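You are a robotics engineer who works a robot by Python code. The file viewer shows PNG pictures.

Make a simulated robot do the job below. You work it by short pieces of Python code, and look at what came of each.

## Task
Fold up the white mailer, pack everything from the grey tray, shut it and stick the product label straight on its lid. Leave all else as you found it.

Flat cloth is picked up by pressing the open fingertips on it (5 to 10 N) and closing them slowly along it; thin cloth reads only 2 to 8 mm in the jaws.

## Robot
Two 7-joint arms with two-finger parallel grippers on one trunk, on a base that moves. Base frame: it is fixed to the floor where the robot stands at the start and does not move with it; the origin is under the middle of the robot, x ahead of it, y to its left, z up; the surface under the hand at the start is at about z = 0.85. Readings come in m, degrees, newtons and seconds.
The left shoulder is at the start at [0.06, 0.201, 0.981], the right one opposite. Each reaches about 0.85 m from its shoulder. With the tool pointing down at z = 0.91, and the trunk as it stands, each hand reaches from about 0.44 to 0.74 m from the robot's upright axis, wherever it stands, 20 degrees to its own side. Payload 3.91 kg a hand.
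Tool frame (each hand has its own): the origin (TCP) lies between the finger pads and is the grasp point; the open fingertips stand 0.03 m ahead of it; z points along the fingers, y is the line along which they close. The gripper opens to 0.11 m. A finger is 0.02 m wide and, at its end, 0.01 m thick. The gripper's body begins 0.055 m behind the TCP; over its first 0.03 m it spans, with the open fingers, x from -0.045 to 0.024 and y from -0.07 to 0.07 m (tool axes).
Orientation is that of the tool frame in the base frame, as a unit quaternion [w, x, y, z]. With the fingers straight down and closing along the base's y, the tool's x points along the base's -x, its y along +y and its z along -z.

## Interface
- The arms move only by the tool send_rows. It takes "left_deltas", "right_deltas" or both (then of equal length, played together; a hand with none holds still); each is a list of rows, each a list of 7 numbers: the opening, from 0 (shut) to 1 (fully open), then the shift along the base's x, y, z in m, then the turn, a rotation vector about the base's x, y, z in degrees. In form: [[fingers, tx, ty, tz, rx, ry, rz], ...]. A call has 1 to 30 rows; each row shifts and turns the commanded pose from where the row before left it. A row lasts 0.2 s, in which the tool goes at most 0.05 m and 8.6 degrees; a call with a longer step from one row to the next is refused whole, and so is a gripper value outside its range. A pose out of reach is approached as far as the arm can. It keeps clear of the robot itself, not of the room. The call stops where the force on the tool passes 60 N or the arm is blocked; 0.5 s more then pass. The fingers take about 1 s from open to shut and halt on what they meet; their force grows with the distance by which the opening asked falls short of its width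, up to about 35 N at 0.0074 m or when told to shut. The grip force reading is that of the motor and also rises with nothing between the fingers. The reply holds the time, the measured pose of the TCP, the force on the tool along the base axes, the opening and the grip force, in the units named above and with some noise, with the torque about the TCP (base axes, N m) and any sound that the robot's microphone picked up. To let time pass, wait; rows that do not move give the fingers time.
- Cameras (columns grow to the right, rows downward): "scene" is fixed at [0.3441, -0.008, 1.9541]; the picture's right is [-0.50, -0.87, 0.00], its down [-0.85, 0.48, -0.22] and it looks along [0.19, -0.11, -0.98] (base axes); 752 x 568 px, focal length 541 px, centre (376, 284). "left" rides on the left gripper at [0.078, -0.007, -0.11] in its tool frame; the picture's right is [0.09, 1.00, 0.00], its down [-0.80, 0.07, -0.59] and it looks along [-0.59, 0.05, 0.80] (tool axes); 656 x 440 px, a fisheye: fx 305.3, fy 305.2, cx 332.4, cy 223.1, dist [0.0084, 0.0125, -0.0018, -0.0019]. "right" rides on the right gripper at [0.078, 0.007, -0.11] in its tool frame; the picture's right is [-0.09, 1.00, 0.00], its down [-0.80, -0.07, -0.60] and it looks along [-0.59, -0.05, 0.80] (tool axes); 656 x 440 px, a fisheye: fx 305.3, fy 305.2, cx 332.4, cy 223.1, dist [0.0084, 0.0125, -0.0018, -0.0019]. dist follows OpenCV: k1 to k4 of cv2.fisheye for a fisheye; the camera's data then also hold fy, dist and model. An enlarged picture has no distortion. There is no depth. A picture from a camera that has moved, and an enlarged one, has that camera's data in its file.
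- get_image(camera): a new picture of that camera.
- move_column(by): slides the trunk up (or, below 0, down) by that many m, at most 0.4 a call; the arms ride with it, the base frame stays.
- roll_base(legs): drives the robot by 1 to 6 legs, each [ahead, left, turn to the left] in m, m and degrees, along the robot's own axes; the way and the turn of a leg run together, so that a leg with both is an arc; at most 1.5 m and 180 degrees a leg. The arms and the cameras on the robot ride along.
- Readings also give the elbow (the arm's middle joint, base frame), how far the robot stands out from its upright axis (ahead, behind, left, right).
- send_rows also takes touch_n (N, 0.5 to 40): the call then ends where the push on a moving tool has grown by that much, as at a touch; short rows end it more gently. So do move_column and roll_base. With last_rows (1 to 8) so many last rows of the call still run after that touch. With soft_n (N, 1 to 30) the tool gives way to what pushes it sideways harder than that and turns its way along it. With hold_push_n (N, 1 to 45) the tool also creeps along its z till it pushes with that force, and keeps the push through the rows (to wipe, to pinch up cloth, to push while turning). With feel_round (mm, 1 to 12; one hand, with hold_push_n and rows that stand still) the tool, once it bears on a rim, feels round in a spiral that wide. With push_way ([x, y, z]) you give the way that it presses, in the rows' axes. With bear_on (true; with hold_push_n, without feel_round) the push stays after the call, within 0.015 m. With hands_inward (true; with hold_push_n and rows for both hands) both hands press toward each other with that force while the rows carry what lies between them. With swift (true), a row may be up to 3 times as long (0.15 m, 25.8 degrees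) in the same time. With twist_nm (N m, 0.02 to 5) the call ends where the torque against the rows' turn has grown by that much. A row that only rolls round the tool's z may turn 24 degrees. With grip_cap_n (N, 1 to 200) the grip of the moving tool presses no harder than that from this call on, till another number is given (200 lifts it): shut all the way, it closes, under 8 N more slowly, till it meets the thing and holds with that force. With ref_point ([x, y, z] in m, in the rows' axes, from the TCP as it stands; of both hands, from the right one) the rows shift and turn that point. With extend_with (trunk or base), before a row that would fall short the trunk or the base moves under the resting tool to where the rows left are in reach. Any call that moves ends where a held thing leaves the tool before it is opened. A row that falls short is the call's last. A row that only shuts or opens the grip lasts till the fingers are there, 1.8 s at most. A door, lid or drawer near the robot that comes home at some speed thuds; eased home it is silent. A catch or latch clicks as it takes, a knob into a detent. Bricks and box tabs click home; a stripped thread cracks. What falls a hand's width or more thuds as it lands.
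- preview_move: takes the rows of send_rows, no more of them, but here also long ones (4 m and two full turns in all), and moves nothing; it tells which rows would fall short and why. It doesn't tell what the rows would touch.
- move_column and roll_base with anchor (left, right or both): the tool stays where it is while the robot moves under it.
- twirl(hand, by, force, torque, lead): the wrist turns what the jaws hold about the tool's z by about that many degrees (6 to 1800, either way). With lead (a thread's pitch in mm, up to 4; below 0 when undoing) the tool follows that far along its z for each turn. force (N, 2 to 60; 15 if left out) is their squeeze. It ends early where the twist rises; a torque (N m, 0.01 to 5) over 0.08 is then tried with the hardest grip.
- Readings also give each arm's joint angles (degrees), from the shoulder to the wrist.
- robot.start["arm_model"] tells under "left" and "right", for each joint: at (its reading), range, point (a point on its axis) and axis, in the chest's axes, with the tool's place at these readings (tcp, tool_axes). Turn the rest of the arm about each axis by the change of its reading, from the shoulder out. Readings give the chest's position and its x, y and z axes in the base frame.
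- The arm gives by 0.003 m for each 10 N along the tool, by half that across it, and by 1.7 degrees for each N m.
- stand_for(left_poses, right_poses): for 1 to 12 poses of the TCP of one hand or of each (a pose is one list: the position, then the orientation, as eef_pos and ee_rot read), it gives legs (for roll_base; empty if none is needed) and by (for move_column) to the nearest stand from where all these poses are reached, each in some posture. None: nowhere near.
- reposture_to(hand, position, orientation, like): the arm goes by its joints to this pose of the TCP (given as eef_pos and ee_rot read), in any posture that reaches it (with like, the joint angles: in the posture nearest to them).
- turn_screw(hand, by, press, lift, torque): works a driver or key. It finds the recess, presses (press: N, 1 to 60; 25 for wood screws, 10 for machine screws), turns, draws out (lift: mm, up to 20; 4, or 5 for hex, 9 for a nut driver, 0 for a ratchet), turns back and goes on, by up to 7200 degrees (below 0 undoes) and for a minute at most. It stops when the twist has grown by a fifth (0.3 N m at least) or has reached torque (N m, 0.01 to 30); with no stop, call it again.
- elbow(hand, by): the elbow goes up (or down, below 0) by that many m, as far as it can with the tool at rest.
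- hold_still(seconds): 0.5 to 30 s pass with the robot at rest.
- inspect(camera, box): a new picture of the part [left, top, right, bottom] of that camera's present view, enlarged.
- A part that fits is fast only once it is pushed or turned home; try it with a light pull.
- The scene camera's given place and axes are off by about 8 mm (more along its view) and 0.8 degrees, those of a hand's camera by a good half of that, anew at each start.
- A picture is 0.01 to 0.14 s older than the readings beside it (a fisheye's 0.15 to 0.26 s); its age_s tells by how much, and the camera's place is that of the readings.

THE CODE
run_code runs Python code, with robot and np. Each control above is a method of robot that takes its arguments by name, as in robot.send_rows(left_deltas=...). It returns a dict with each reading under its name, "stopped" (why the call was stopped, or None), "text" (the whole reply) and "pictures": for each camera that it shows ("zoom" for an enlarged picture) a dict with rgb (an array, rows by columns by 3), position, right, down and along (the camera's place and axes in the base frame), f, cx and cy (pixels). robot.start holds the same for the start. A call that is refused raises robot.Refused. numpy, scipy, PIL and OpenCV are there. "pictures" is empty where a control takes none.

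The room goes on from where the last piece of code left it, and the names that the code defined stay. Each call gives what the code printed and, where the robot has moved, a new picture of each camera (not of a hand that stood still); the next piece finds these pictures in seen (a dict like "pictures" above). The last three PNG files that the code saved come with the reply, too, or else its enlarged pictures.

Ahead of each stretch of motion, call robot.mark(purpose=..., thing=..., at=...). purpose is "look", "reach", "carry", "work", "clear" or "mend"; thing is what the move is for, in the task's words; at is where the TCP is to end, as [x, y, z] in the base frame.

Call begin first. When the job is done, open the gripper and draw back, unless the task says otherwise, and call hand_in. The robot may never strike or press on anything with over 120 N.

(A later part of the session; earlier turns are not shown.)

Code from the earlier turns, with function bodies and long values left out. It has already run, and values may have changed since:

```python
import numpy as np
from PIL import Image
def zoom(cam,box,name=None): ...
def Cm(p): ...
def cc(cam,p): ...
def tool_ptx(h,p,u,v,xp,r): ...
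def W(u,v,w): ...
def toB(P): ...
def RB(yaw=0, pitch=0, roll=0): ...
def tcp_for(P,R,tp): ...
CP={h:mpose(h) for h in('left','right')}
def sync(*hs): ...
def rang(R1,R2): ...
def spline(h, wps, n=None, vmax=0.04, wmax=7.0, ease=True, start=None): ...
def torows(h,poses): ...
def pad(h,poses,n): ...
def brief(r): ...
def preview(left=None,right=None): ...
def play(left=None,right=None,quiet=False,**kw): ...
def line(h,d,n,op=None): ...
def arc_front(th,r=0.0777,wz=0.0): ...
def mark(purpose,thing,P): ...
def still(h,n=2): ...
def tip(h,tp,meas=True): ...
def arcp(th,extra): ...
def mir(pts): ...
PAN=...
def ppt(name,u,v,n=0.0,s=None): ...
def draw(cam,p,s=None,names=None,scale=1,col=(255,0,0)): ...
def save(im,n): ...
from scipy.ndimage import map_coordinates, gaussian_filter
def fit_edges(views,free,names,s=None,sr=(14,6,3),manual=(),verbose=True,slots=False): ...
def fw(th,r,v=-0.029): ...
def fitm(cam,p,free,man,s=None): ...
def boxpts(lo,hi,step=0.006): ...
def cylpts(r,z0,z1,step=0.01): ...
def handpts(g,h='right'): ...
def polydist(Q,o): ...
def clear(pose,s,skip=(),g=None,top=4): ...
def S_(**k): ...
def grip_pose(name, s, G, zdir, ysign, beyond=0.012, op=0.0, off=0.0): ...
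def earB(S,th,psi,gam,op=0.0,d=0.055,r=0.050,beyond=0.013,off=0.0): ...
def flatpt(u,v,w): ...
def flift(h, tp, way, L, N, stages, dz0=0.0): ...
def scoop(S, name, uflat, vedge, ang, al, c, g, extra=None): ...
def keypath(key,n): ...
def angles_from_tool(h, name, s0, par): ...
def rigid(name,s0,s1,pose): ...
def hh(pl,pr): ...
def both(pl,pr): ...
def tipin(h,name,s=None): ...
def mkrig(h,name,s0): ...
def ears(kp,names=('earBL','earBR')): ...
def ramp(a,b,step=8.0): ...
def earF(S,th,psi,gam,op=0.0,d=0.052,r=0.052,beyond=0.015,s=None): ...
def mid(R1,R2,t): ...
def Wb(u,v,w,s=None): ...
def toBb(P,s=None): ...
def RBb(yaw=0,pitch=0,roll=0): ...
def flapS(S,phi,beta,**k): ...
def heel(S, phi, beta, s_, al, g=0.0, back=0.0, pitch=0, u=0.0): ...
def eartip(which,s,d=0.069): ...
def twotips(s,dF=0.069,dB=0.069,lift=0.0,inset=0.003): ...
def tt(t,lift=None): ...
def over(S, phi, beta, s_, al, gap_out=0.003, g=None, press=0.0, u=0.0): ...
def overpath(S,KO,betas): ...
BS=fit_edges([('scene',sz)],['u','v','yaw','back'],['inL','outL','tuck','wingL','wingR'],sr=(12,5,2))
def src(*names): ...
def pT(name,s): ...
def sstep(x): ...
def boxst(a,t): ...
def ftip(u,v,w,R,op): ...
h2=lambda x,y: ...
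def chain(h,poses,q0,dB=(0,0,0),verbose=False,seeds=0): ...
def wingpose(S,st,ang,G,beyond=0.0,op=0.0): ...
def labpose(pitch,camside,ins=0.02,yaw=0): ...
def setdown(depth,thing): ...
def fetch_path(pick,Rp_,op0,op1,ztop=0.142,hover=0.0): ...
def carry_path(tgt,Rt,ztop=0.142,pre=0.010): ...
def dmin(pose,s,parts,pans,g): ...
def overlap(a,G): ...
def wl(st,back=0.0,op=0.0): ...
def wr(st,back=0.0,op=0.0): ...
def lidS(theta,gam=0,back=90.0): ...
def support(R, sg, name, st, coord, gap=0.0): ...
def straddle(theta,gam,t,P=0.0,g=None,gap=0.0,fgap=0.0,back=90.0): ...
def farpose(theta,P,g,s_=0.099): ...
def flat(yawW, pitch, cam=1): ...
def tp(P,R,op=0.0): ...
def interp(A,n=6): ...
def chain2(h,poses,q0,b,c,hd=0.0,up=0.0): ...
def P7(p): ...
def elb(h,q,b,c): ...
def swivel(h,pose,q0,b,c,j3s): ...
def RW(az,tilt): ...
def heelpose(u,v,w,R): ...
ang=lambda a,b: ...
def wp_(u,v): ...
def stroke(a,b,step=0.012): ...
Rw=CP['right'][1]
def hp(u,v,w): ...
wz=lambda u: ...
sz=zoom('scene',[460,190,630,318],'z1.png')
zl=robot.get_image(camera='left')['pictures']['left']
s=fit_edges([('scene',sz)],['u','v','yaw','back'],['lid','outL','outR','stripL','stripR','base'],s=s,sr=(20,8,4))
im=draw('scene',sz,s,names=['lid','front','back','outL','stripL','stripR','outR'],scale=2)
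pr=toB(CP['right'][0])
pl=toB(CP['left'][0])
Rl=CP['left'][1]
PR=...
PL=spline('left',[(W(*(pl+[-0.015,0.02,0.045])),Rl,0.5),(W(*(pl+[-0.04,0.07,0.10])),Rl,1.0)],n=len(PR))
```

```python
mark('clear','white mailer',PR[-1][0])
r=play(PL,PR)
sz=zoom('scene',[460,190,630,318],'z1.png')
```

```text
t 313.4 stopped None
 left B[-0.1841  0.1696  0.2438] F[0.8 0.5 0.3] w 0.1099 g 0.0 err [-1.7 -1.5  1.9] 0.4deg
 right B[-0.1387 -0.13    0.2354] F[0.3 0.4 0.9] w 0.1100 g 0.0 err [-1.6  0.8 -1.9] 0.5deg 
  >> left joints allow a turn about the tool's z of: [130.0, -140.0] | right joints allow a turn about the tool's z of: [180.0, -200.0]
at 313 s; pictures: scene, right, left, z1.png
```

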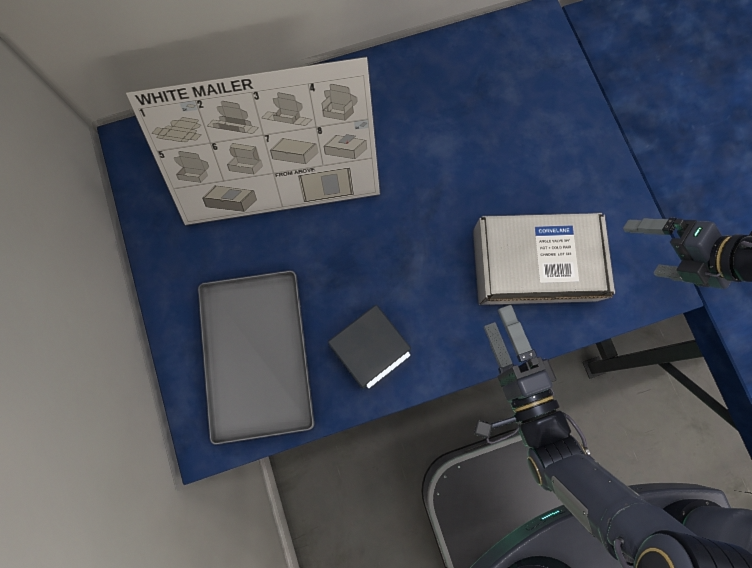

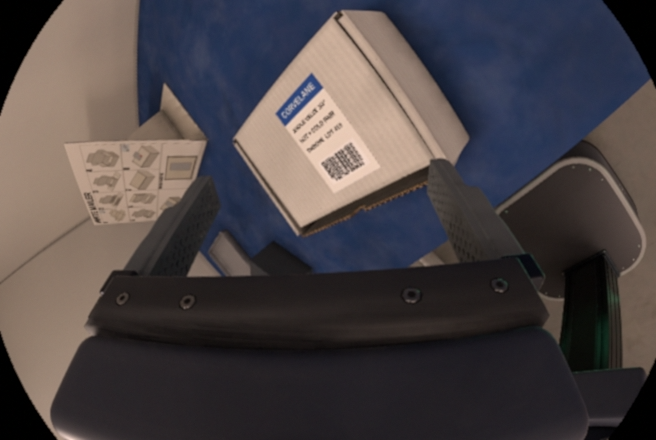

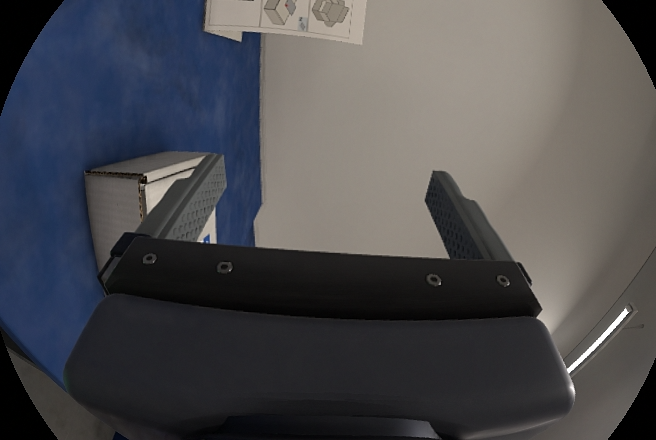

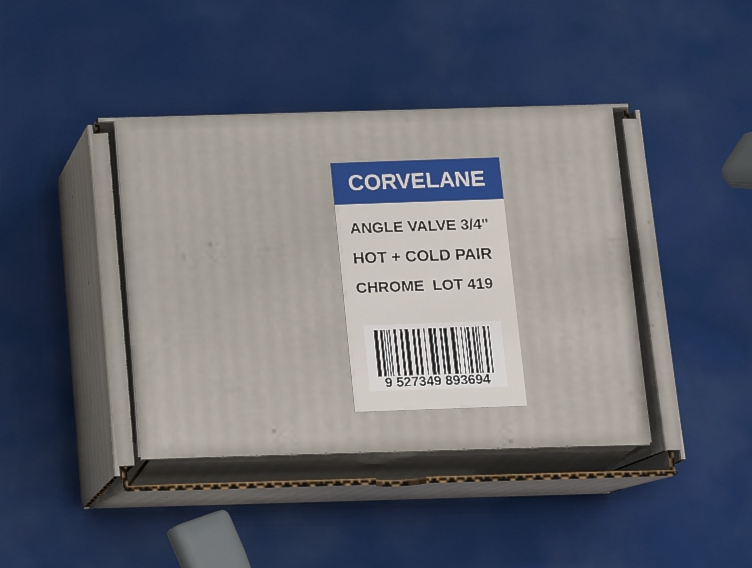

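```python
robot.hold_still(seconds=3)
sz2=zoom('scene',[460,190,630,318])
print('change after 3 s', np.abs(gaussian_filter(sz2['rgb'].astype(float).mean(2),2)-gaussian_filter(sz['rgb'].astype(float).mean(2),2))[90:505,50:700].max())
q=cc('scene',sz2)
def bb(px): 
    d=q['along']+q['right']*(px[0]-q['cx'])/q['f']+q['down']*(px[1]-q['cy'])/q['f']; zt=Wb(0,0,0.080)[2]
    return toBb(q['position']+d*(zt-q['position'][2])/d[2])[:2]
lab=[bb(p) for p in [(330.5,163),(499,157.5),(526.5,406),(355,411.5)]]
lid=[bb(p) for p in [(114,121),(612,108),(650,444),(139,458)]]
print(np.round(lab,4)); print(np.round(lid,4))
an=lambda a,b: np.degrees(np.arctan2(*(b-a)[::-1]))
print('label sides',an(lab[3],lab[0]),an(lab[2],lab[1]),'lid sides',an(lid[3],lid[0]),an(lid[2],lid[1]))
print('label top/bottom',an(lab[1],lab[0]),an(lab[2],lab[3]),'lid',an(lid[1],lid[0]),an(lid[2],lid[3]))
zoom('right',[220,0,480,250],'z2.png')
a=robot.start['pictures']['scene']['rgb']; b=robot.get_image(camera='scene')['pictures']['scene']['rgb']
save(np.hstack([a,b]),'a.png')
```

```text
change after 3 s 1.4969424651175416
[[ 0.0594  0.017 ]
 [ 0.0602 -0.0591]
 [-0.0547 -0.059 ]
 [-0.0554  0.0166]]
[[ 0.0815  0.113 ]
 [ 0.0826 -0.1128]
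 [-0.073  -0.1113]
 [-0.074   0.113 ]]
label sides 0.20402370245381804 -0.04387228813627182 lid sides 0.016555975796683834 -0.5473133933651985
label top/bottom 90.64238170747635 90.5325243004983 lid 90.26430664106785 90.2485501307714
at 316 s; pictures: scene, z2.png, a.png
```

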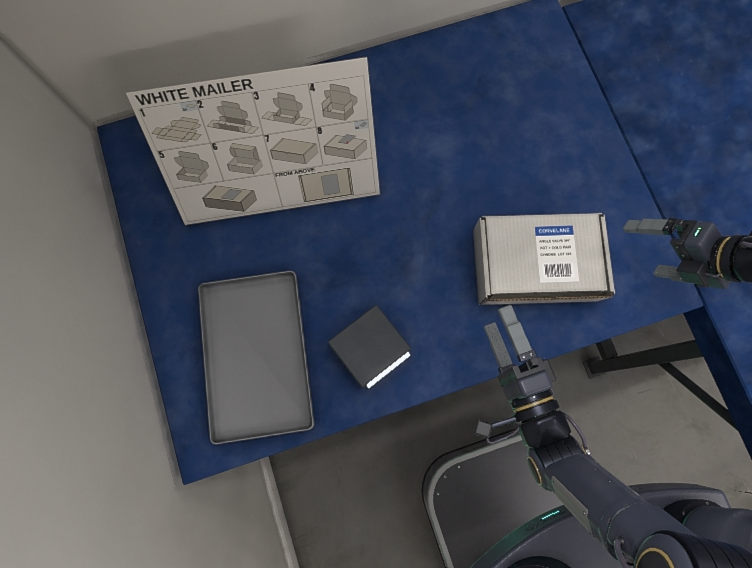

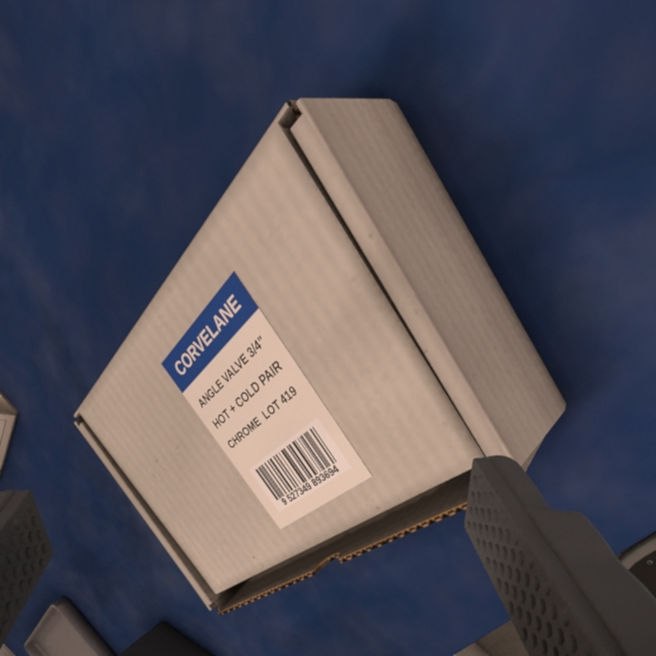

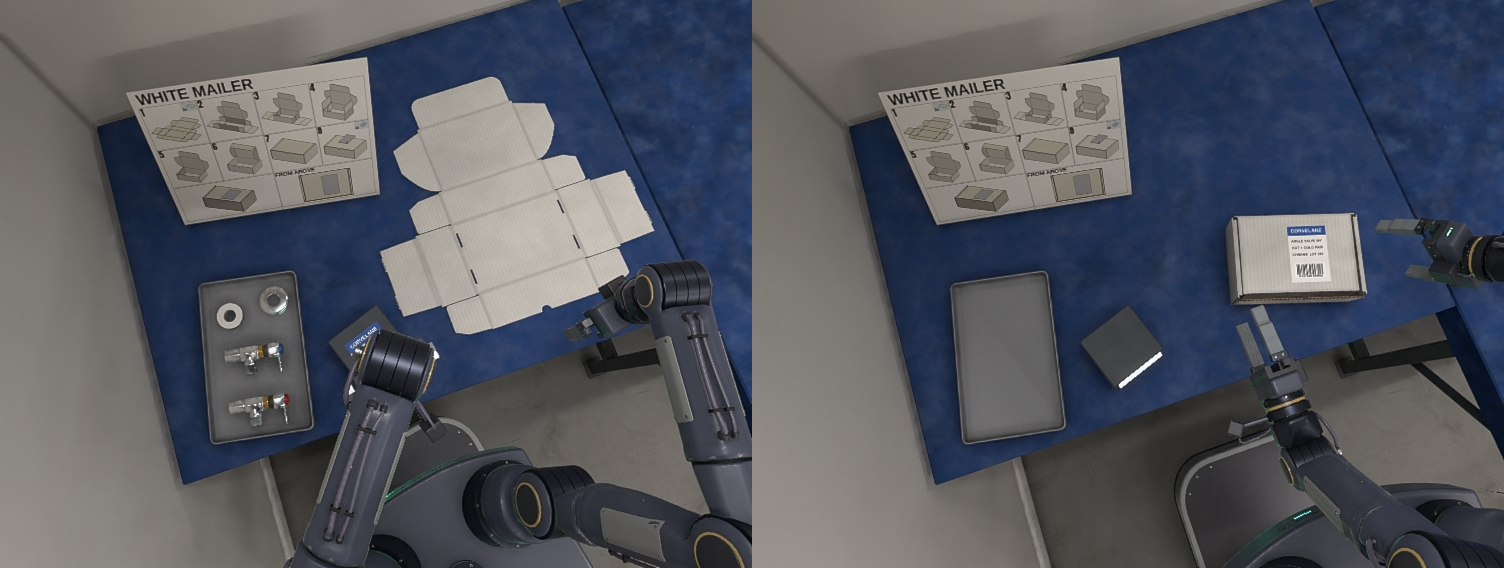

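Request:
hand_in()

```text
Handed in.
```

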